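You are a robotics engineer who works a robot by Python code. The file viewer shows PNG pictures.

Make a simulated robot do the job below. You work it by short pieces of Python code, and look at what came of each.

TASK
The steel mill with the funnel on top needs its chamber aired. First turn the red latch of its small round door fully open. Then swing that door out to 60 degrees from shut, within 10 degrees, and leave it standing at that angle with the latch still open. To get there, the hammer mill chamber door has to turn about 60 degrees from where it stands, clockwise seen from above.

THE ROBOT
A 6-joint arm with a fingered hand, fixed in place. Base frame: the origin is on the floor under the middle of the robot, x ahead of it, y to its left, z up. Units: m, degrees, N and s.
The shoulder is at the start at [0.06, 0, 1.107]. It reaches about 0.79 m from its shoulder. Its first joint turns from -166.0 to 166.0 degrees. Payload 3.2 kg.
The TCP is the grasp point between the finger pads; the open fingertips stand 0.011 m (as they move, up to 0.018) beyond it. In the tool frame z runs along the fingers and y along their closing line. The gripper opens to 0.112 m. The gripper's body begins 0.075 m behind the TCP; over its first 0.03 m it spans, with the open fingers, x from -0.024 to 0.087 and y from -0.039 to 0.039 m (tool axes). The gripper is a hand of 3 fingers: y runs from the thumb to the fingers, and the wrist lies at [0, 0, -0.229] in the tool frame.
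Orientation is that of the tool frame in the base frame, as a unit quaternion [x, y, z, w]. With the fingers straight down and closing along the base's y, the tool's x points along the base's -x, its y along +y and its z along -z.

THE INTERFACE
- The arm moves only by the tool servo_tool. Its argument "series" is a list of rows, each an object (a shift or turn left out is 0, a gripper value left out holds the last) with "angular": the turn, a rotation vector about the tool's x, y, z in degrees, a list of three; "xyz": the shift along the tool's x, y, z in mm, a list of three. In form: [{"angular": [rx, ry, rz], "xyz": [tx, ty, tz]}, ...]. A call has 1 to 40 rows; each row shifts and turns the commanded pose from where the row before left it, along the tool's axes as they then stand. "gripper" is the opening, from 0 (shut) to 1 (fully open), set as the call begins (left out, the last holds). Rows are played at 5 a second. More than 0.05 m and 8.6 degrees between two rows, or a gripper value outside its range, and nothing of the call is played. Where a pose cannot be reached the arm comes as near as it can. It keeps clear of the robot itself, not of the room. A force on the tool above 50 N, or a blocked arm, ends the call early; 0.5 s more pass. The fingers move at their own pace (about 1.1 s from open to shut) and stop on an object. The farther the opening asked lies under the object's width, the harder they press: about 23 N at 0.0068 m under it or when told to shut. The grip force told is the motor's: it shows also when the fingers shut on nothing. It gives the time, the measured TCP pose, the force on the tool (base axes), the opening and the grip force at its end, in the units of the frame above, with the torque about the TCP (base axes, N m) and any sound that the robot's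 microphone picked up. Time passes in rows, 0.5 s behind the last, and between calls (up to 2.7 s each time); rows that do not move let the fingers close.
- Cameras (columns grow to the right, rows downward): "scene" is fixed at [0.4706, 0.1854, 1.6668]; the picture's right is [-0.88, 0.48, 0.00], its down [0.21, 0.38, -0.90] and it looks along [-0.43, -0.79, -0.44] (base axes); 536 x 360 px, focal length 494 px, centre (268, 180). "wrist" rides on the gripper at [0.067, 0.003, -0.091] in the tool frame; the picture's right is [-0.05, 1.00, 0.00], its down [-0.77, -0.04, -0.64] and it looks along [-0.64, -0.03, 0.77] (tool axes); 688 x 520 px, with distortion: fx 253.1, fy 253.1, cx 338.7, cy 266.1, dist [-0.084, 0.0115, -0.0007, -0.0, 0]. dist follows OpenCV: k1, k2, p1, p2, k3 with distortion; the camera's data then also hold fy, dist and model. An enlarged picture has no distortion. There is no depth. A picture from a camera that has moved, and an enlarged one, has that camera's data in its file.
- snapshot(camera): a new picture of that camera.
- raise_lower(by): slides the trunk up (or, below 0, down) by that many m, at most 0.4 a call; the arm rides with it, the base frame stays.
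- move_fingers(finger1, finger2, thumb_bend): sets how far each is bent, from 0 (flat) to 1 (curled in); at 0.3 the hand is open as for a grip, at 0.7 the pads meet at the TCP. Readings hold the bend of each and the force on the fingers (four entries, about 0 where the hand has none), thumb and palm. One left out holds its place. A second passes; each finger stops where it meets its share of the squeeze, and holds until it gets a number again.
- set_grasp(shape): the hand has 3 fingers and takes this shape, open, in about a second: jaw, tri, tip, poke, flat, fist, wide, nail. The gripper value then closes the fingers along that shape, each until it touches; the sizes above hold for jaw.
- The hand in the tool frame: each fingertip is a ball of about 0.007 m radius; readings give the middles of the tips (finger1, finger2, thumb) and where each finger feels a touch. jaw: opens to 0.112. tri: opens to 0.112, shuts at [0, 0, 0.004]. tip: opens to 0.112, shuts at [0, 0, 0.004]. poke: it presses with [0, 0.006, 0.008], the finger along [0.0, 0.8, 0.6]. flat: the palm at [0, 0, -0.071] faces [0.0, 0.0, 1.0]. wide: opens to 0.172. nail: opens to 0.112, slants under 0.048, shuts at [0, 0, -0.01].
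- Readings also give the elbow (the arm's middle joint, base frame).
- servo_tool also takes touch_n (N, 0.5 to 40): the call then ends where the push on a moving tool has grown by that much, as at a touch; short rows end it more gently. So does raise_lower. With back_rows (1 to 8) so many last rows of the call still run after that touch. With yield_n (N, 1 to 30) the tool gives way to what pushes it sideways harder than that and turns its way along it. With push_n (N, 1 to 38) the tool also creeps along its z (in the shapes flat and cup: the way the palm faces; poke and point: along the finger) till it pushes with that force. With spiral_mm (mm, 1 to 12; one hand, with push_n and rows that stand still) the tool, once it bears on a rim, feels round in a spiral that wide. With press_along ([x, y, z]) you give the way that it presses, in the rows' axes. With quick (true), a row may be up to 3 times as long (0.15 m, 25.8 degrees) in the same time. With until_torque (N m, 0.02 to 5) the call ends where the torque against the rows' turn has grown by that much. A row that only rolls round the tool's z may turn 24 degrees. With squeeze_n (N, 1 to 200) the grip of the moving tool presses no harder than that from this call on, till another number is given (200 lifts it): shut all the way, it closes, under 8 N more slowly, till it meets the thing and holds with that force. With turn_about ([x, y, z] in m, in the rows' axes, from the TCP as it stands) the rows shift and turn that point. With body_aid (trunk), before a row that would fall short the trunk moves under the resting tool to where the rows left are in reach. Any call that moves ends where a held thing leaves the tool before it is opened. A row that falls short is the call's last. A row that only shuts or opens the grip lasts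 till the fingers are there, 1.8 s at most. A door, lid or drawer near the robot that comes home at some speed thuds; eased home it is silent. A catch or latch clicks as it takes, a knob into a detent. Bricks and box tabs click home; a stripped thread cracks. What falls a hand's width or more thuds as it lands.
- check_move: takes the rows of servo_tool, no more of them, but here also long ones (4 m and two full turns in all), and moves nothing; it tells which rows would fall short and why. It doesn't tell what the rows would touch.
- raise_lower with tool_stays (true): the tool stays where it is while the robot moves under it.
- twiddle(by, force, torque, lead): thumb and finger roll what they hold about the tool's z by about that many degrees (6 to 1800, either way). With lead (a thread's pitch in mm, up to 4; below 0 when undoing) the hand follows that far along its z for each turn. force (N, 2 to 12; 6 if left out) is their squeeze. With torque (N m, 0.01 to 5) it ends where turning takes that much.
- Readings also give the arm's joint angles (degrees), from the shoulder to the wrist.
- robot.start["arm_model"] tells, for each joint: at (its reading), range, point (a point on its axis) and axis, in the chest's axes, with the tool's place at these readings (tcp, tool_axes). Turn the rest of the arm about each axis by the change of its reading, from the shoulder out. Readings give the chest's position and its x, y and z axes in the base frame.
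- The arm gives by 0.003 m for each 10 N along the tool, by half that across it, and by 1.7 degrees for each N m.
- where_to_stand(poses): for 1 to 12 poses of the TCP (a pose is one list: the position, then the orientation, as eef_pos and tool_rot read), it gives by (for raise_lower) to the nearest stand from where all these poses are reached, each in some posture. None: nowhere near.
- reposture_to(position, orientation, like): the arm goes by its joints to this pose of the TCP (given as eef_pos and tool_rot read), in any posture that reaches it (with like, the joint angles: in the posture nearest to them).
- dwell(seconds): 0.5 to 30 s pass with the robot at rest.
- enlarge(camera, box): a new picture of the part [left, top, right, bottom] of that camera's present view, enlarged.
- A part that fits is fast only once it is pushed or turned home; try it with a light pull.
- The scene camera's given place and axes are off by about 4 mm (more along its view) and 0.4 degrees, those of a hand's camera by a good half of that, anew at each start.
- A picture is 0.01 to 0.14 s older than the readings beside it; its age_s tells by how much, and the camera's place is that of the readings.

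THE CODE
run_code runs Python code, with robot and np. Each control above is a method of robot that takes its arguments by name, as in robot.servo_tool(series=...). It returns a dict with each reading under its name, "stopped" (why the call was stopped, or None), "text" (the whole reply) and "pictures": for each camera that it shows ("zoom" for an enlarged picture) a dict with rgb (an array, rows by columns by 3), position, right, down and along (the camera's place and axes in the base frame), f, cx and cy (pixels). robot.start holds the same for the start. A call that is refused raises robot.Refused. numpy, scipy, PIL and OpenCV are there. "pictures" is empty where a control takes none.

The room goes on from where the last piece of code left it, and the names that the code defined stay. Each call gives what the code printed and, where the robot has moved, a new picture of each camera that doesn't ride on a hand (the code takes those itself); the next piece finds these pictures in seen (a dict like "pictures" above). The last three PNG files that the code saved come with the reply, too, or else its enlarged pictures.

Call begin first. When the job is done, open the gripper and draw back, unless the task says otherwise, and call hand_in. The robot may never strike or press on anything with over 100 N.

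Request:
begin()

```text
The code runs in /workdir/runs/start0.
time_s: 0.0
eef_pos: [0.2119, -0.181, 1.3259]
tool_rot: [0.0, 1.0, -0.001, 0.001]
ft_force: [0.0, -0.2, -0.3]
wrist_torque: [-0.03, 0.01, 0.02]
opening: 0.1117
gripper_force: 0.0
shape: jaw
bend: [0.3, 0.3, 0.3]
finger forces: [0.0, 0.0, 0.0, 0.1, 0.0, 0.1]
fingertips: [[0.0104, 0.0627, 0.0045], [-0.0105, 0.0612, 0.0048], [0.0008, -0.0629, 0.0036]]
joint angles: [49.8, -2.7, 0.0, 65.3, -71.3, 161.0, 148.8]
elbow: [0.0718, -0.0157, 1.403]
trunk travel left (down, up): [-0.59, 0.0]
chest position: [0.0002, 0.0003, 1.1072]
chest axes: [[1.0, 0.0, 0.0001], [0.0, 1.0, 0.0], [-0.0001, 0.0, 1.0]]
at 0 s; pictures: scene
```

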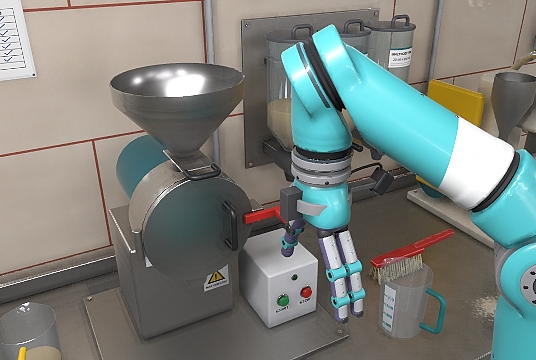

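```python
import json
from PIL import Image
print(robot.start.keys())
print(robot.start['arm_model'])
s=robot.start['pictures']['scene']
print({k:v for k,v in s.items() if k!='rgb'})
r=robot.snapshot(camera='wrist'); w=r['pictures']['wrist']
print({k:v for k,v in w.items() if k!='rgb'})
Image.fromarray(w['rgb']).save('w.png')
z=robot.enlarge(camera='scene',box=[100,130,340,320])['pictures']['zoom']
Image.fromarray(z['rgb']).save('z.png')
print({k:v for k,v in z.items() if k!='rgb'}, z['rgb'].shape)
```

```text
dict_keys(['stopped', 'text', 'time_s', 'eef_pos', 'tool_rot', 'ft_force', 'wrist_torque', 'opening', 'gripper_force', 'shape', 'bend', 'finger forces', 'fingertips', 'joint angles', 'elbow', 'trunk travel left (down, up)', 'chest position', 'chest axes', 'pictures', 'arm_model'])
{'at': [49.83, -2.69, 0.0, 65.29, -71.35, 160.97, 148.77], 'range': [[-164.0, 164.0], [-84.0, 118.0], [0.0, 0.0], [2.0, 147.0], [-164.0, 164.0], [-164.0, 164.0], [-172.0, 172.0]], 'point': [[0.0601, 0.0, -0.1522], [0.0601, 0.0, 0.0001], [0.0574, 0.0031, 0.0887], [0.073, -0.0153, 0.2971], [0.1108, -0.0601, 0.3656], [0.2125, -0.1807, 0.4474], [0.2127, -0.1807, 0.3774]], 'axis': [[-0.0001, 0.0, -1.0], [0.7641, 0.645, 0.0], [0.0, 0.0, 0.0], [0.7641, 0.645, 0.0], [0.5727, -0.6785, 0.4601], [0.7416, -0.4491, -0.4984], [0.0024, 0.0, -1.0]], 'slides': [False, False, False, False, False, False, False], 'tcp': [0.2131, -0.1807, 0.2186], 'tool_axes': [[-1.0, 0.0003, -0.0024], [0.0003, 1.0, 0.0], [0.0024, 0.0, -1.0]]}
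{'position': array([0.4706, 0.1854, 1.6668]), 'right': array([-0.877 ,  0.4806,  0.    ]), 'down': array([ 0.2099,  0.3831, -0.8995]), 'along': array([-0.4323, -0.7888, -0.4368]), 'f': 494.5, 'cx': 268.0, 'cy': 180.0, 'age_s': 0.111}
{'position': array([ 0.1463, -0.1777,  1.4169]), 'right': array([4.600e-02, 9.989e-01, 4.000e-04]), 'down': array([ 0.7687, -0.0357,  0.6386]), 'along': array([ 0.6379, -0.029 , -0.7696]), 'f': 253.1, 'cx': 338.7, 'cy': 266.1, 'fy': 253.1, 'dist': array([-0.084 ,  0.0115, -0.0007, -0.    ,  0.    ]), 'model': 'radial', 'age_s': 0.097}
{'position': array([0.4706, 0.1854, 1.6668]), 'right': array([-0.877 ,  0.4806,  0.    ]), 'down': array([ 0.2099,  0.3831, -0.8995]), 'along': array([-0.4323, -0.7888, -0.4368]), 'f': 937.0, 'cx': 358.9, 'cy': 94.7, 'age_s': 0.111} (360, 536, 3)
at 0 s; pictures: w.png, z.png
```

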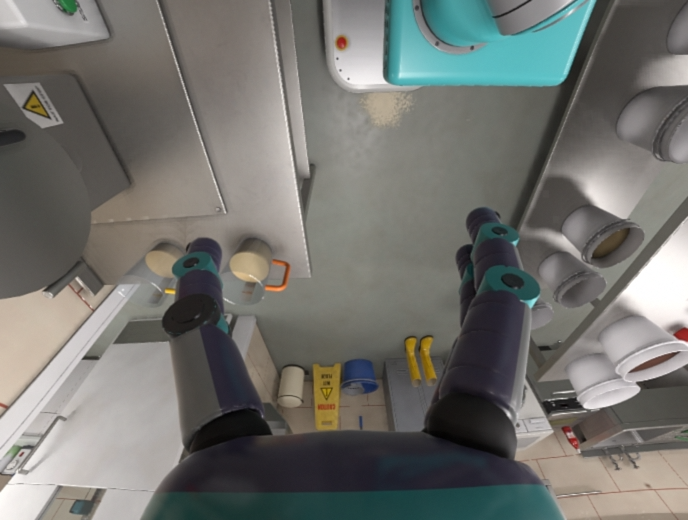

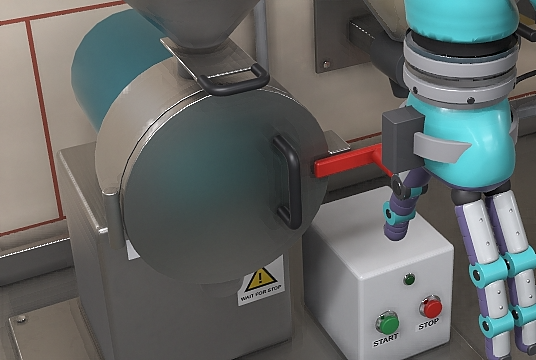

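```python
from scipy.spatial.transform import Rotation as Rot
import cv2
np.set_printoptions(precision=4,suppress=True)
def ray(p,u,v):
    if 'dist' in p and p.get('dist') is not None:
        K=np.array([[p['f'],0,p['cx']],[0,p.get('fy',p['f']),p['cy']],[0,0,1]])
        x,y=cv2.undistortPointsIter(np.array([[[u,v]]],float),K,np.array(p['dist'],float),None,None,(3,100,1e-9))[0,0]
    else:
        x=(u-p['cx'])/p['f']; y=(v-p['cy'])/p['f']
    d=np.array(p['along'])+x*np.array(p['right'])+y*np.array(p['down'])
    return np.array(p['position']),d/np.linalg.norm(d)
def proj(p,X):
    d=np.array(X)-p['position']
    c=np.array([d@p['right'],d@p['down'],d@p['along']])
    if 'dist' in p and p.get('dist') is not None:
        K=np.array([[p['f'],0,p['cx']],[0,p.get('fy',p['f']),p['cy']],[0,0,1]])
        return cv2.projectPoints(c[None],np.zeros(3),np.zeros(3),K,np.array(p['dist'],float))[0][0,0]
    return np.array([p['cx']+p['f']*c[0]/c[2],p['cy']+p['f']*c[1]/c[2]])
def tri(*rays):
    A=np.zeros((3,3));b=np.zeros(3)
    for o,d in rays:
        M=np.eye(3)-np.outer(d,d);A+=M;b+=M@o
    X=np.linalg.solve(A,b)
    return X,[round(float(np.linalg.norm(np.cross(X-o,d))),4) for o,d in rays]
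def onplane(r,ax,val):
    o,d=r; return o+d*(val-o[ax])/d[ax]
def save(p,name,sc=1):
    im=Image.fromarray(p['rgb'])
    if sc!=1: im=im.resize((int(im.width*sc),int(im.height*sc)),Image.LANCZOS)
    im.save(name)
def zoom(cam,box,name,sc=1):
    z=robot.enlarge(camera=cam,box=box)['pictures']['zoom']; save(z,name,sc); return z
S0=s;W0=w;Z0=z
Z1=zoom('scene',[215,175,320,255],'z1.png',2)
save(S0,'s0.png',2)
ZW0=zoom('wrist',[0,0,260,330],'z2.png',1.5)
```

```text
at 0 s; pictures: z1.png, s0.png, z2.png
```

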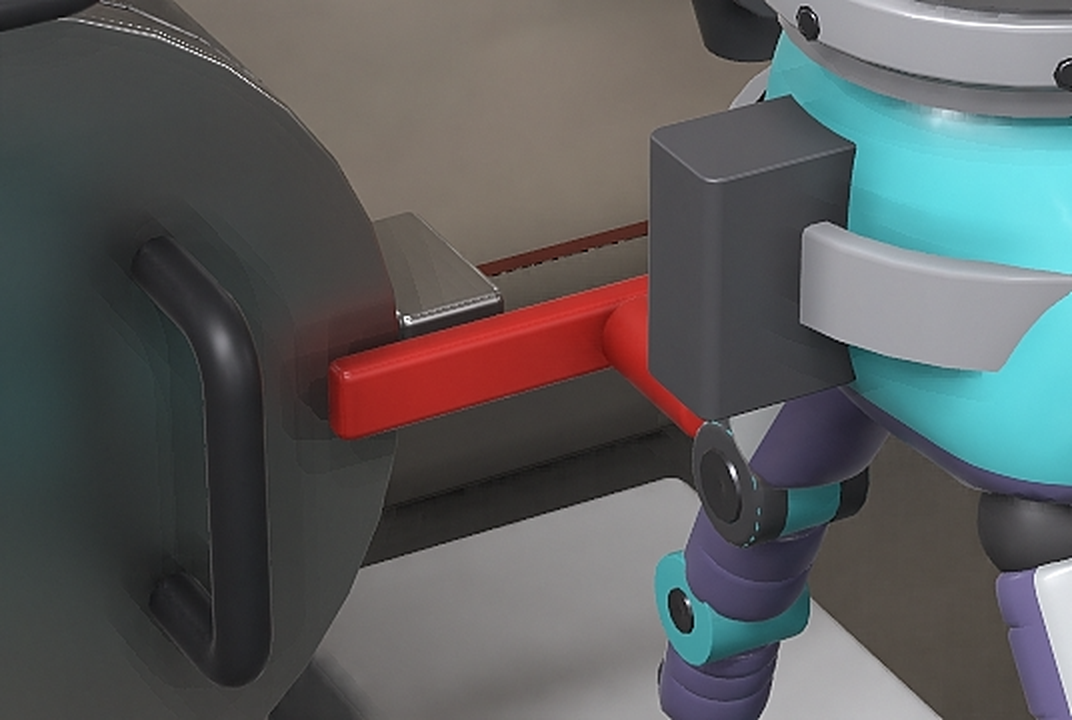

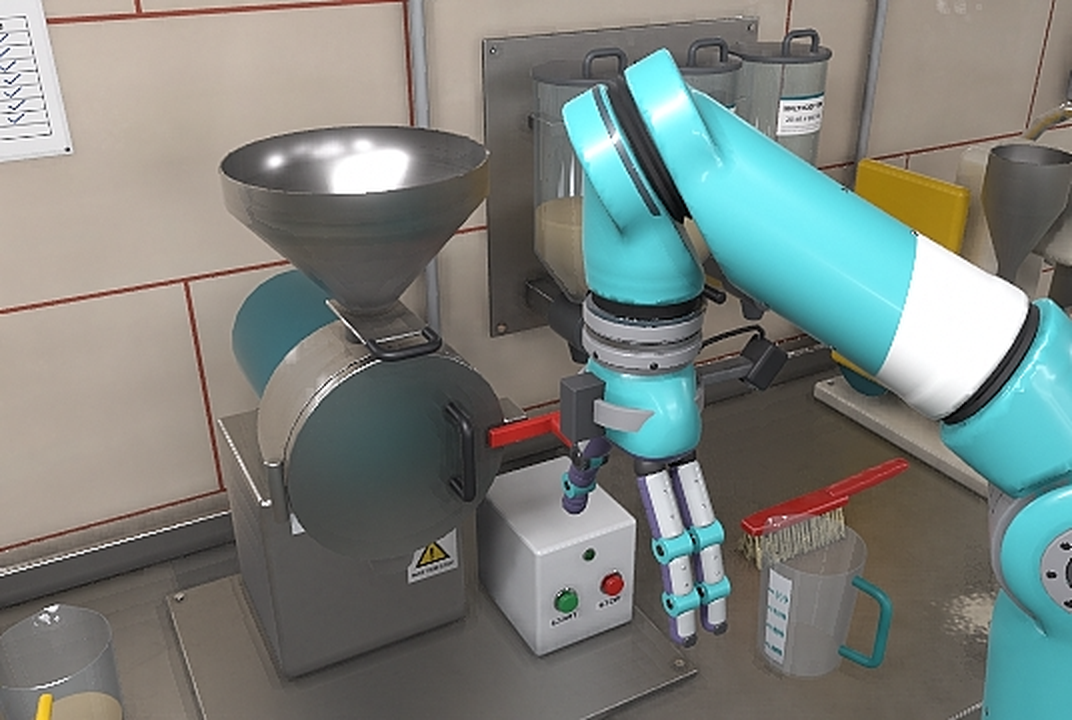

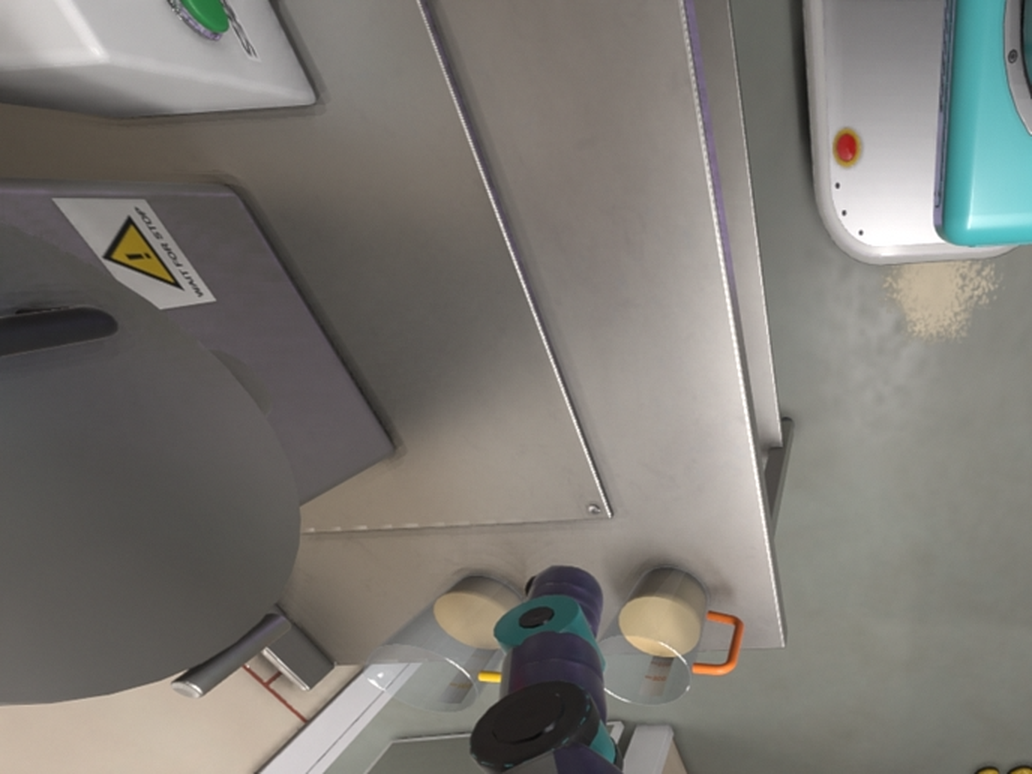

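```python
def T(a,b): return tri(ray(S0,a[0]/2,a[1]/2),ray(ZW0,b[0]/1.5,b[1]/1.5))
print('foot L',T((288,677),(397,450)))
print('foot R',T((468,612),(228,185)))
print('hinge top',T((272,463),(187,688)))
print('hinge bot',T((277,510),(280,618)))
print('box corner',T((540,657),(316,100)))
print('handle bottom',T((468,498),(112,322)))
print('label',T((457,566),(147,200)),T((408,584),(215,301)))
```

```text
foot L (array([ 0.3183, -0.6391,  0.9058]), [0.0007, 0.0007])
foot R (array([ 0.1139, -0.6277,  0.921 ]), [0.0015, 0.0015])
hinge top (array([ 0.3265, -0.5313,  1.233 ]), [0.0003, 0.0003])
hinge bot (array([ 0.3264, -0.5346,  1.1786]), [0.0053, 0.0053])
box corner (array([ 0.0718, -0.5383,  0.9094]), [0.0032, 0.0032])
handle bottom (array([ 0.1703, -0.4864,  1.1731]), [0.0017, 0.0017])
label (array([ 0.1232, -0.6294,  0.9861]), [0.0002, 0.0002]) (array([ 0.1793, -0.6369,  0.9792]), [0.0012, 0.0012])
at 0 s; pictures: none, as the robot has not moved
```

```python
last=robot.start
def upd(r):
    global last
    last=r; return r
def cur():
    return np.array(last['eef_pos']),Rot.from_quat(last['tool_rot'])
def rows_through(poses,step=0.03,ang=6,start=None):
    p,R=start if start is not None else cur()
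    rows=[]
    for P,Q in poses:
        P=np.array(P,float)
        rv=(R.inv()*Q).as_rotvec()
        n=max(1,int(np.ceil(max(np.linalg.norm(P-p)/step,np.degrees(np.linalg.norm(rv))/ang)-1e-6)))
        dp=(P-p)/n; dR=Rot.from_rotvec(rv/n)
        for i in range(n):
            rows.append({'xyz':[float(a) for a in R.inv().apply(dp)*1000],'angular':[float(a) for a in np.degrees(rv/n)]})
            R=R*dR
        p=P
    return rows
def show(r):
    for k in ['stopped','time_s','eef_pos','tool_rot','ft_force','wrist_torque','opening','gripper_force','bend','finger forces','joint angles','elbow']:
        print(k,r.get(k),end=' | ')
    print()
    for l in r['text'].split('\n'):
        if any(t in l.lower() for t in ['sound','click','thud','short','touch','heard']): print('  >>',l)
def go(P,Q=None,step=0.03,ang=6,**kw):
    if Q is None: Q=cur()[1]
    r=upd(robot.servo_tool(series=rows_through([(P,Q)],step,ang),**kw)); show(r); return r
def chk(poses,**kw):
    r=robot.check_move(series=rows_through(poses,0.2,30,**kw)); print(r['text']); return r
def frame(z,x):
    z=np.array(z,float);z/=np.linalg.norm(z);x=np.array(x,float);x=x-z*(x@z);x/=np.linalg.norm(x)
    return Rot.from_matrix(np.c_[x,np.cross(z,x),z])
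def snap(name='w.png',sc=1.5):
    p=robot.snapshot(camera='wrist')['pictures']['wrist']; save(p,name,sc); return p
Qv=frame([0,-np.sin(np.radians(35)),-np.cos(np.radians(35))],[0,1,-1])
chk([([0.16,-0.30,1.33],Qv)])
print(Qv.as_matrix())
```

```text
would fall short: row 1, 2, 3, 4 (row 1: joint 6 at its end (1 is at the shoulder); short by 0.01 m and 8.0 degrees; another posture of the arm reaches the last pose; with body_aid the robot looks for a place from which the rows are in reach)
fingertips at the last pose, as now bent (base frame): [[0.223, -0.294, 1.32], [0.223, -0.311, 1.331], [0.098, -0.302, 1.326]]
[[ 0.      1.      0.    ]
 [ 0.8192  0.     -0.5736]
 [-0.5736  0.     -0.8192]]
at 0 s; pictures: scene
```

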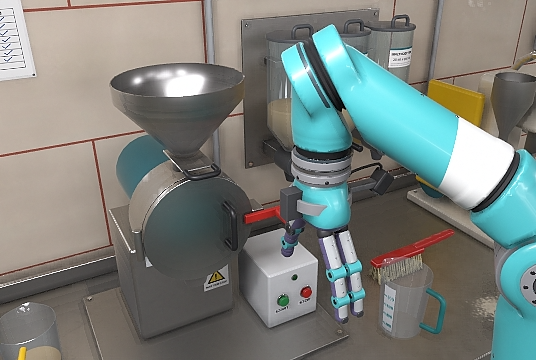

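```python
from scipy.optimize import least_squares
AM=robot.start['arm_model']
q0=np.array(AM['at']);PT=np.array(AM['point']);AX=np.array(AM['axis']);RG=np.array(AM['range'])
TA=np.array(AM['tool_axes']).T
act=[0,1,3,4,5,6]
def fk(q,cz=1.1072,full=False):
    R=np.eye(3);t=np.zeros(3);pts=[]
    for i in range(7):
        pts.append(R@PT[i]+t+[0,0,cz])
        if i==2: continue
        Ri=Rot.from_rotvec(AX[i]/np.linalg.norm(AX[i])*np.radians(q[i]-q0[i])).as_matrix()
        t=R@(PT[i]-Ri@PT[i])+t; R=R@Ri
    p=R@np.array(AM['tcp'])+t+[0,0,cz]
    Q=Rot.from_matrix(R@TA)
    return (p,Q,np.array(pts)) if full else (p,Q)
def ik(P,Q,qs,cz=1.1072):
    def f(x):
        q=np.zeros(7);q[act]=x;p,R=fk(q,cz)
        return np.r_[(p-P)*5,(R*Q.inv()).as_rotvec()]
    r=least_squares(f,np.array(qs,float)[act],method='lm',max_nfev=200)
    q=np.zeros(7);q[act]=(r.x+180)%360-180
    return q,np.linalg.norm(r.fun)
def margin(q): return min(min(q[i]-RG[i,0],RG[i,1]-q[i]) for i in act)
rng=np.random.default_rng(0)
def allik(P,Q,cz=1.1072,n=25):
    out=[]
    for k in range(n):
        q,e=ik(np.array(P),Q,rng.uniform(RG[:,0],RG[:,1]+1e-9),cz)
        if e<2e-3 and margin(q)>0 and not any(np.abs(q-o).max()<2 for o in out): out.append(q)
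    return out
print(fk(q0)[0])
import time
t=time.time()
for name,P,Q in [('view',[0.16,-0.30,1.33],Qv),('latch up',[0.07,-0.48,1.22],frame([0,-1,0],[0,0,1])),('latch dn',[0.07,-0.48,1.22],frame([0,-1,0],[0,0,-1])),('h0',[0.17,-0.486,1.21],frame([0,-1,0],[0,0,1])),('h60',[0.287,-0.372,1.21],frame([-0.5,-0.866,0],[0,0,1]))]:
    for cz in [1.107,0.9]:
        print(name,cz)
        for q in allik(P,Q,cz,14): print('   ',q.round(0),fk(q,cz,True)[2][3].round(2))
print(time.time()-t)
```

```text
[ 0.2131 -0.1807  1.3258]
view 1.107
    [ 59. -14.   0.  86. -45.  93. -88.] [0.04 0.04 1.4 ]
view 0.9
latch up 1.107
    [ 88.   5.   0. 135.  19. -59. 104.] [ 0.06 -0.06  1.4 ]
latch up 0.9
    [ 88.  -9.   0. 101.  43.  -4.  49.] [0.06 0.01 1.2 ]
    [  88.   -9.    0.  101. -139.    4. -133.] [0.06 0.01 1.2 ]
latch dn 1.107
    [ 88.   5.   0. 135.  19. -59. -76.] [ 0.06 -0.06  1.4 ]
latch dn 0.9
    [  88.   -9.    0.  101.   43.   -4. -131.] [0.06 0.01 1.2 ]
    [  88.   -9.    0.  101. -139.    4.   47.] [0.06 0.01 1.2 ]
h0 1.107
    [ 67.  11.   0. 130.  46. -64.  90.] [ 0.09 -0.08  1.39]
h0 0.9
    [ 67.  -3.   0.  98.  86. -27.  18.] [ 0.07 -0.02  1.2 ]
h60 1.107
    [  27.   27.    0.  104.  129. -113.   78.] [ 0.21 -0.07  1.36]
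h60 0.9
    [  27.   18.    0.   71. -128.  114.  141.] [ 0.17 -0.06  1.17]
    [  27.   18.    0.   71.  127. -114.   36.] [ 0.17 -0.06  1.17]
6.345676898956299
at 0 s; pictures: none, as the robot has not moved
```

```python
Qh=frame([0,-1,0],[0,0,1])
def jpath(qa,qb,cz,n=8):
    for t in np.linspace(0,1,n+1):
        q=qa+(qb-qa)*t;p,Q,pts=fk(q,cz,True)
        print(round(t,2),'tcp',p.round(3),'z',Q.as_matrix()[:,2].round(2),'wrist',pts[5].round(2),'elb',pts[3].round(2))
for P in ([0.18,-0.35,1.30],):
    for q in allik(P,Qh,1.1072,30):
        print(P,q.round(0)); jpath(q0,q,1.1072)
```

```text
[0.18, -0.35, 1.3] [  45.  -21.    0.  140. -132.   60. -158.]
0.0 tcp [ 0.213 -0.181  1.326] z [ 0. -0. -1.] wrist [ 0.21 -0.18  1.55] elb [ 0.07 -0.02  1.4 ]
0.12 tcp [ 0.158 -0.216  1.309] z [-0.26 -0.15 -0.95] wrist [ 0.22 -0.18  1.53] elb [ 0.07 -0.01  1.4 ]
0.25 tcp [ 0.109 -0.249  1.31 ] z [-0.48 -0.29 -0.82] wrist [ 0.22 -0.18  1.5 ] elb [0.06 0.   1.4 ]
0.38 tcp [ 0.075 -0.281  1.323] z [-0.63 -0.45 -0.63] wrist [ 0.22 -0.18  1.47] elb [0.05 0.01 1.4 ]
0.5 tcp [ 0.061 -0.31   1.341] z [-0.68 -0.6  -0.41] wrist [ 0.22 -0.17  1.43] elb [0.04 0.02 1.4 ]
0.62 tcp [ 0.069 -0.336  1.355] z [-0.63 -0.75 -0.2 ] wrist [ 0.21 -0.16  1.4 ] elb [0.03 0.03 1.4 ]
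0.75 tcp [ 0.096 -0.353  1.357] z [-0.47 -0.88 -0.05] wrist [ 0.2  -0.15  1.37] elb [0.02 0.04 1.4 ]
0.88 tcp [ 0.136 -0.359  1.339] z [-0.25 -0.97  0.03] wrist [ 0.19 -0.14  1.33] elb [0.02 0.05 1.4 ]
1.0 tcp [ 0.18 -0.35  1.3 ] z [-0. -1.  0.] wrist [ 0.18 -0.12  1.3 ] elb [0.01 0.05 1.4 ]
[0.18, -0.35, 1.3] [ 45. -21.   0. 140.  80. -60.  54.]
0.0 tcp [ 0.213 -0.181  1.326] z [ 0. -0. -1.] wrist [ 0.21 -0.18  1.55] elb [ 0.07 -0.02  1.4 ]
0.12 tcp [ 0.221 -0.206  1.3  ] z [ 0.02 -0.1  -0.99] wrist [ 0.22 -0.18  1.53] elb [ 0.07 -0.01  1.4 ]
0.25 tcp [ 0.262 -0.23   1.279] z [ 0.18 -0.21 -0.96] wrist [ 0.22 -0.18  1.5 ] elb [0.06 0.   1.4 ]
0.38 tcp [ 0.318 -0.246  1.272] z [ 0.43 -0.29 -0.86] wrist [ 0.22 -0.18  1.47] elb [0.05 0.01 1.4 ]
0.5 tcp [ 0.364 -0.262  1.284] z [ 0.64 -0.39 -0.66] wrist [ 0.22 -0.17  1.43] elb [0.04 0.02 1.4 ]
0.62 tcp [ 0.38  -0.288  1.306] z [ 0.73 -0.54 -0.42] wrist [ 0.21 -0.16  1.4 ] elb [0.03 0.03 1.4 ]
0.75 tcp [ 0.351 -0.322  1.322] z [ 0.64 -0.74 -0.2 ] wrist [ 0.2  -0.15  1.37] elb [0.02 0.04 1.4 ]
0.88 tcp [ 0.279 -0.349  1.319] z [ 0.37 -0.93 -0.06] wrist [ 0.19 -0.14  1.33] elb [0.02 0.05 1.4 ]
1.0 tcp [ 0.18 -0.35  1.3 ] z [-0. -1. -0.] wrist [ 0.18 -0.12  1.3 ] elb [0.01 0.05 1.4 ]
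at 0 s; pictures: none, as the robot has not moved
```

```python
r=upd(robot.reposture_to(position=[0.18,-0.35,1.30],orientation=list(Qh.as_quat()),like=[45,-21,0,140,80,-60,54]));show(r)
W1=snap()
```

```text
stopped None | time_s 4.3 | eef_pos [0.1795, -0.3492, 1.2993] | tool_rot [0.501, -0.499, 0.5, 0.5] | ft_force [0.2, -1.6, -0.6] | wrist_torque [0.01, 0.02, 0.03] | opening 0.1117 | gripper_force 0.0 | bend [0.3, 0.3, 0.3] | finger forces [0.0, 0.0, 0.0, 0.0, 0.1, 0.1] | joint angles [45.3, -21.2, 0.0, 139.8, 80.4, -59.9, 53.5] | elbow [0.0103, 0.0549, 1.3937] |
at 4 s; pictures: scene, w.png
```

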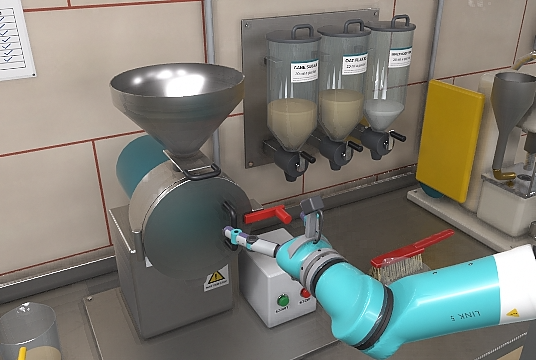

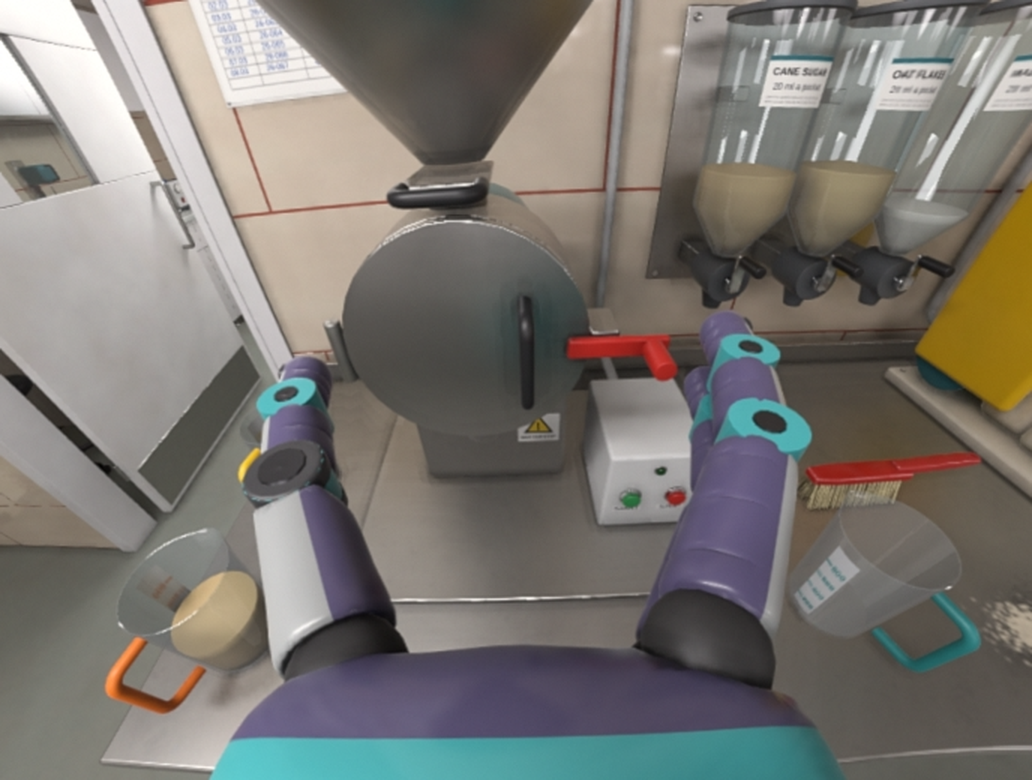

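```python
S1=seen['scene']
ZS1=zoom('scene',[210,180,305,255],'z1.png',2)
ZW1=zoom('wrist',[330,175,470,285],'z2.png',1.5)
ZW1b=zoom('wrist',[200,90,470,310],'z3.png',1.5)
```

```text
at 4 s; pictures: z1.png, z2.png, z3.png
```

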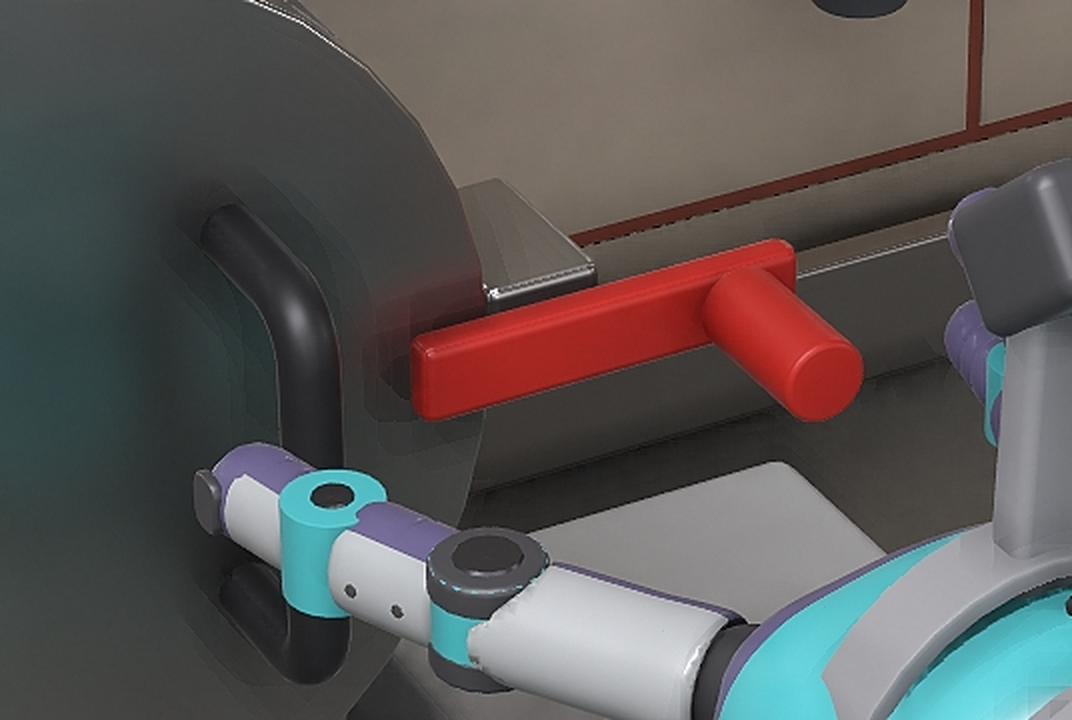

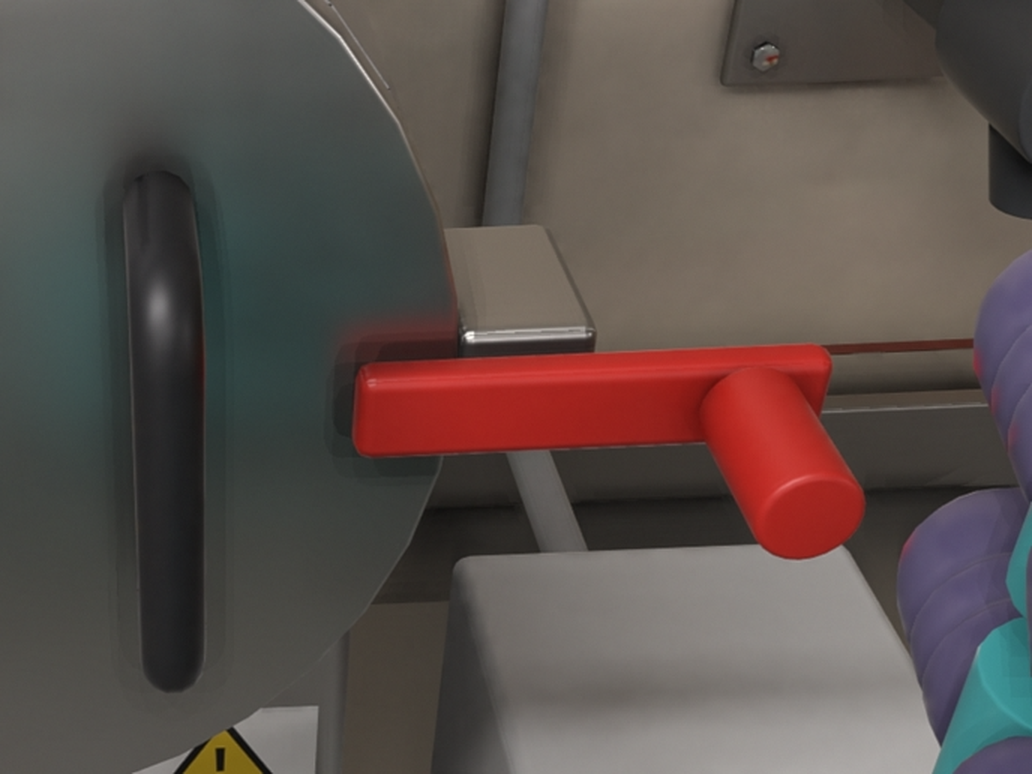

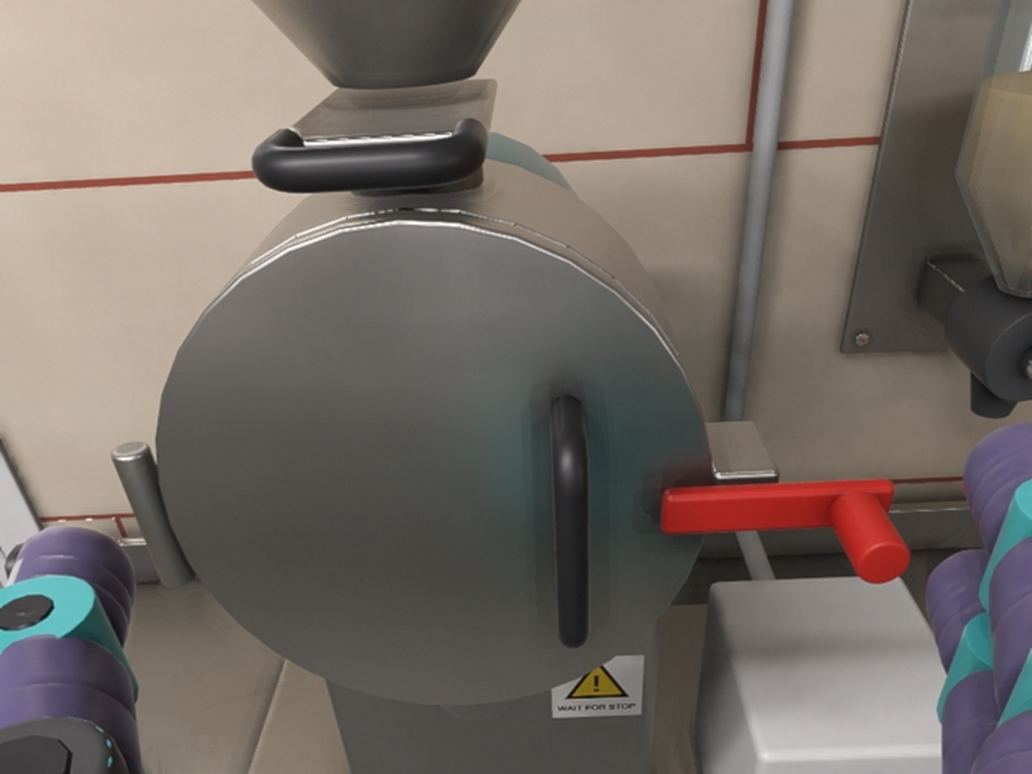

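```python
def T(a,b): return tri(ray(ZS1,a[0]/2,a[1]/2),ray(ZW1,b[0]/1.5,b[1]/1.5))
print('knob end',T((826,382),(812,518)))
print('bar TL',T((427,353),(368,378)))
print('bar BL',T((430,420),(366,457)))
print('bar TR',T((794,250),(830,360)))
print('block TL',T((492,295),(467,337)))
print('block TR',T((594,268),(592,333)))
print('block back R',T((499,179),(544,226)))
print('hinge top',tri(ray(ZW1b,130/1.5,451/1.5),ray(ZW0,187/1.5,688/1.5),ray(S0,136,231.5)))
r=go([0.06,-0.39,1.22],Qh)
W2=snap()
print(proj(W2,[0.1,-0.52,1.21]))
```

```text
knob end (array([ 0.0975, -0.4263,  1.2449]), [0.0003, 0.0003])
bar TL (array([ 0.1391, -0.4997,  1.2234]), [0.0016, 0.0016])
bar BL (array([ 0.1388, -0.499 ,  1.2091]), [0.0018, 0.0018])
bar TR (array([ 0.0833, -0.462 ,  1.2474]), [0.0026, 0.0026])
block TL (array([ 0.1224, -0.5059,  1.2274]), [0.0022, 0.0022])
block TR (array([ 0.1043, -0.4995,  1.2311]), [0.0024, 0.0024])
block back R (array([ 0.1013, -0.5454,  1.2272]), [0.003, 0.003])
hinge top (array([ 0.3267, -0.5303,  1.2322]), [0.0023, 0.0008, 0.0015])
stopped None | time_s 5.0 | eef_pos [0.1381, -0.3632, 1.2714] | tool_rot [0.503, -0.499, 0.501, 0.498] | ft_force [0.1, -0.3, 1.1] | wrist_torque [0.04, 0.03, 0.0] | opening 0.1117 | gripper_force 0.1 | bend [0.3, 0.3, 0.3] | finger forces [0.1, 0.0, 0.1, 0.0, 0.0, 0.0] | joint angles [60.6, -21.8, 0.0, 146.9, 57.9, -51.6, 68.7] | elbow [0.0234, 0.0711, 1.3941] | 
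  >> out of reach, approached as far as the arm can: row 2 (row 2: joint 3 at its end (1 is at the shoulder); short by 0.007 m and 0.0 degrees)
[377.228  210.8957]
at 5 s; pictures: scene, w.png
```

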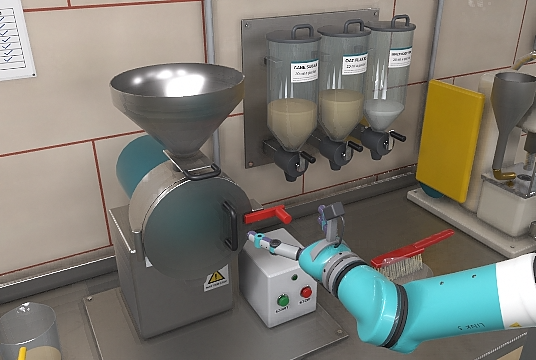

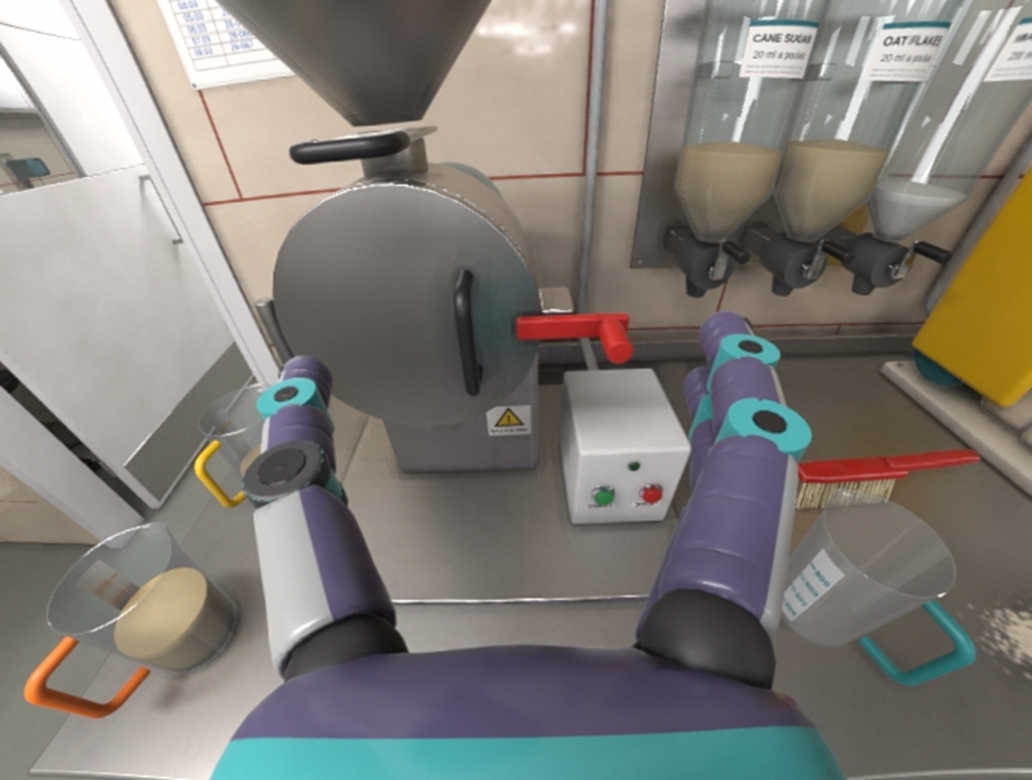

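```python
r=upd(robot.raise_lower(by=-0.10,tool_stays=True));show(r);print(r['chest position'])
chk([([0.04,-0.39,1.26],Qh)])
chk([([0.04,-0.39,1.26],Qh),([0.1,-0.40,1.17],Qh)])
```

```text
stopped None | time_s 7.1 | eef_pos [0.136, -0.3652, 1.2729] | tool_rot [0.502, -0.5, 0.5, 0.498] | ft_force [0.1, -0.9, -0.3] | wrist_torque [0.02, -0.03, -0.01] | opening 0.1117 | gripper_force 0.1 | bend [0.3, 0.3, 0.3] | finger forces [0.0, 0.0, 0.1, 0.0, 0.1, 0.1] | joint angles [60.6, -27.8, 0.0, 127.8, 82.2, -35.6, 28.6] | elbow [0.009, 0.0931, 1.2839] | 
[0.0009, 0.0009, 1.0078]
every row is in reach
fingertips at the last pose, as now bent (base frame): [[-0.022, -0.392, 1.269], [-0.022, -0.392, 1.249], [0.105, -0.393, 1.259]]
every row is in reach
fingertips at the last pose, as now bent (base frame): [[0.038, -0.402, 1.179], [0.038, -0.403, 1.159], [0.165, -0.403, 1.169]]
at 7 s; pictures: scene
```

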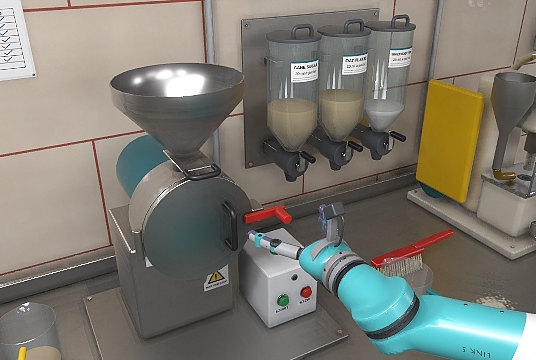

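```python
r=go([0.03,-0.39,1.24],Qh)
W3=snap()
c=proj(W3,[0.12,-0.51,1.21]);print(c)
ZW3=zoom('wrist',[int(c[0]-80),int(c[1]-60),int(c[0]+80),int(c[1]+60)],'z2.png',1.5)
```

```text
stopped None | time_s 8.4 | eef_pos [0.0314, -0.3856, 1.2397] | tool_rot [-0.497, 0.502, -0.501, -0.5] | ft_force [0.2, -0.6, 0.4] | wrist_torque [0.04, -0.01, -0.01] | opening 0.1117 | gripper_force 0.1 | bend [0.3, 0.3, 0.3] | finger forces [0.0, 0.0, 0.0, 0.1, 0.0, 0.0] | joint angles [100.1, -26.3, 0.0, 134.2, -23.3, -23.7, 124.1] | elbow [0.0788, 0.0993, 1.2887] | 
[244.8923 203.3827]
at 8 s; pictures: scene, w.png, z2.png
```

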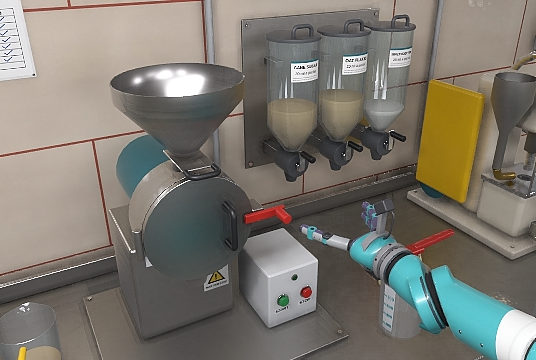

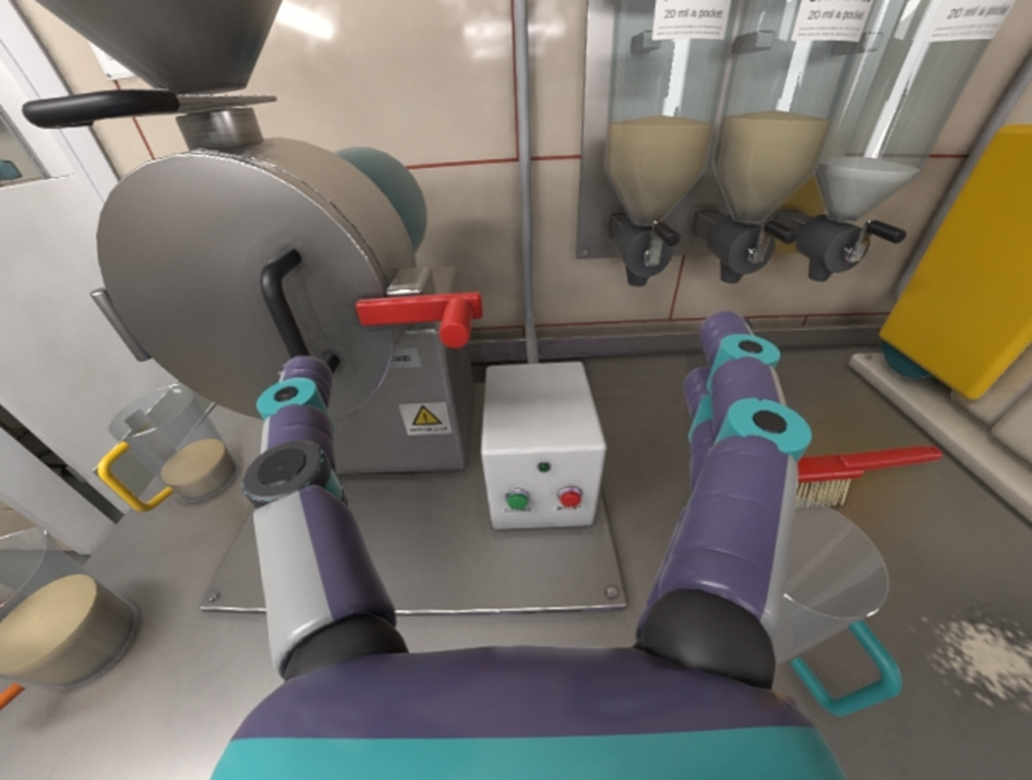

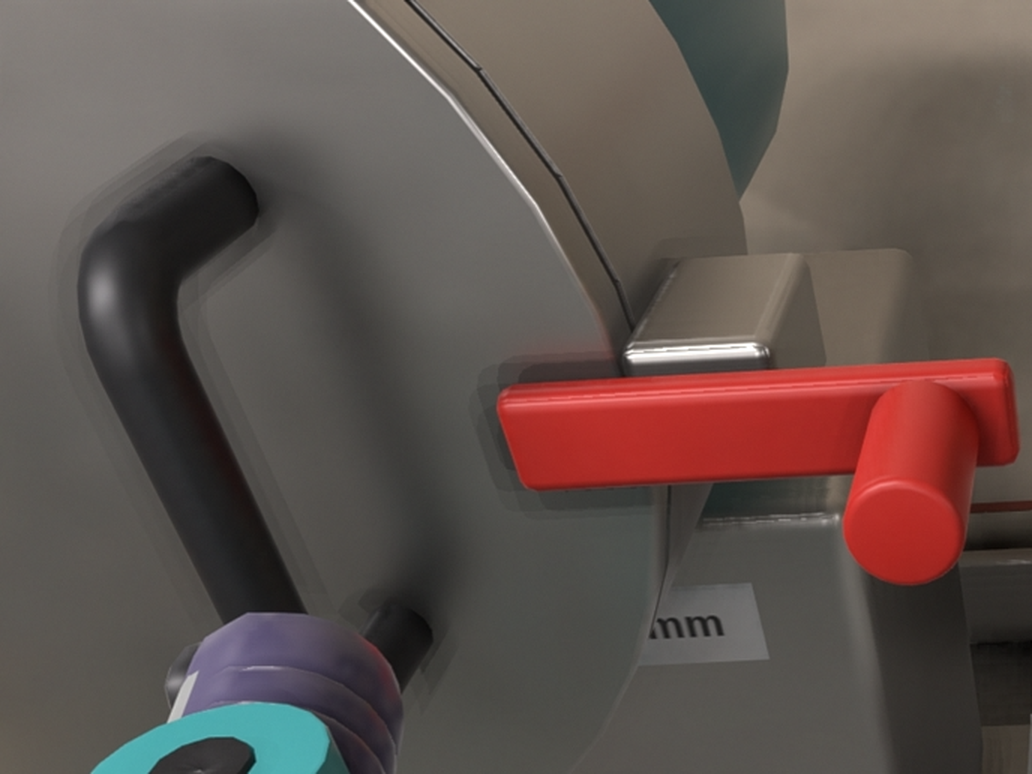

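```python
def T3(a,b,c):
    ra,rb,rc=ray(ZS1,a[0]/2,a[1]/2),ray(ZW1,b[0]/1.5,b[1]/1.5),ray(ZW3,c[0]/1.5,c[1]/1.5)
    return tri(rb,rc),tri(ra,rb,rc)
print('knob end',T3((826,382),(812,518),(903,533)))
print('bar TL',T3((427,353),(368,378),(503,402)))
print('bar BL',T3((430,420),(366,457),(527,488)))
print('bar TR',T3((794,250),(830,360),(1008,373)))
print('block TL',T3((492,295),(467,337),(626,355)))
print('block TR',T3((594,268),(592,333),(768,352)))
print('block back R',T3((499,179),(544,226),(802,255)))
print('handle top root',T3((228,230),(159,200),(222,194)))
print('handle top corner',T3((305,325),(162,310),(128,290)))
print('hinge top',tri(ray(ZW1b,130/1.5,451/1.5),ray(W3,99/1.5,291/1.5),ray(ZW0,187/1.5,688/1.5)))
for nm,a,b in [('footR',(563,472),(463,470)),('boxFL',(598,526),(492,528)),('plateR',(0,0),(626,607))]:
    print(nm,onplane(ray(W1,a[0]/1.5,a[1]/1.5),2,0.91),onplane(ray(W3,b[0]/1.5,b[1]/1.5),2,0.91))
print('plate L',onplane(ray(W3,200/1.5,608/1.5),2,0.91))
```

```text
knob end ((array([ 0.0656, -0.4919,  1.196 ]), [0.0004, 0.0004]), (array([ 0.0647, -0.4857,  1.2014]), [0.0043, 0.0038, 0.0021]))
bar TL ((array([ 0.1345, -0.5289,  1.2032]), [0.0006, 0.0006]), (array([ 0.1317, -0.5213,  1.2086]), [0.004, 0.0038, 0.0025]))
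bar BL ((array([ 0.1342, -0.5262,  1.1885]), [0.0002, 0.0002]), (array([ 0.1317, -0.5195,  1.1942]), [0.0041, 0.0036, 0.0024]))
bar TR ((array([ 0.0515, -0.5305,  1.2028]), [0.0003, 0.0003]), (array([ 0.0508, -0.5228,  1.2083]), [0.0049, 0.0041, 0.0022]))
block TL ((array([ 0.1155, -0.5376,  1.2062]), [0.0003, 0.0003]), (array([ 0.1133, -0.5302,  1.2114]), [0.0043, 0.0038, 0.0023]))
block TR ((array([ 0.0922, -0.5396,  1.2048]), [0.0004, 0.0004]), (array([ 0.0905, -0.5317,  1.2103]), [0.0047, 0.004, 0.0025]))
block back R ((array([ 0.0928, -0.5806,  1.2061]), [0.0003, 0.0003]), (array([ 0.091 , -0.5715,  1.2116]), [0.0048, 0.0041, 0.0025]))
handle top root ((array([ 0.1712, -0.5372,  1.2356]), [0.0003, 0.0003]), (array([ 0.1677, -0.5302,  1.2399]), [0.0043, 0.0037, 0.0025]))
handle top corner ((array([ 0.1718, -0.5057,  1.2322]), [0.0002, 0.0002]), (array([ 0.1677, -0.4979,  1.2368]), [0.0039, 0.0044, 0.0021]))
hinge top (array([ 0.3321, -0.5394,  1.2261]), [0.001, 0.0011, 0.0021])
footR [ 0.1145 -0.6339  0.91  ] [ 0.1097 -0.6311  0.91  ]
boxFL [ 0.0774 -0.5389  0.91  ] [ 0.0676 -0.5407  0.91  ]
plateR [-1.6859  1.5968  0.91  ] [-0.0684 -0.4448  0.91  ]
plate L [ 0.3834 -0.4441  0.91  ]
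at 8 s; pictures: none, as the robot has not moved
```

```python
chk([([0.0656,-0.46,1.196],Qh),([0.0656,-0.505,1.196],Qh)])
r=go([0.0656,-0.455,1.196],Qh,step=0.02,gripper=0.45)
print(r['fingertips'])
W4=snap()
c=proj(W4,[0.085,-0.51,1.196]);print(c,proj(W4,[0.0656,-0.492,1.196]))
ZW4=zoom('wrist',[int(c[0]-100),int(c[1]-60),int(c[0]+100),int(c[1]+90)],'z2.png',1.5)
print(proj(ZW4,[0.0656,-0.492,1.196])*1.5)
```

```text
every row is in reach
fingertips at the last pose, as now bent (base frame): [[0.001, -0.512, 1.205], [0.001, -0.512, 1.185], [0.128, -0.512, 1.195]]
stopped None | time_s 9.9 | eef_pos [0.0648, -0.4574, 1.1956] | tool_rot [0.499, -0.501, 0.498, 0.502] | ft_force [0.2, 0.7, 0.2] | wrist_torque [0.05, 0.01, 0.0] | opening 0.0518 | gripper_force 9.5 | bend [0.54, 0.54, 0.49] | finger forces [0.0, 0.1, 0.0, 0.0, 0.1, 0.1] | joint angles [88.8, -8.5, 0.0, 130.7, 12.4, -37.4, 97.1] | elbow [0.0598, 0.0101, 1.3042] | 
[[0.0105, 0.0299, 0.0044], [-0.0101, 0.0298, 0.0047], [-0.0006, -0.0356, 0.0043]]
[303.1098 198.8344] [334.9621 211.1461]
[685.4067 390.1185]
at 10 s; pictures: scene, w.png, z2.png
```

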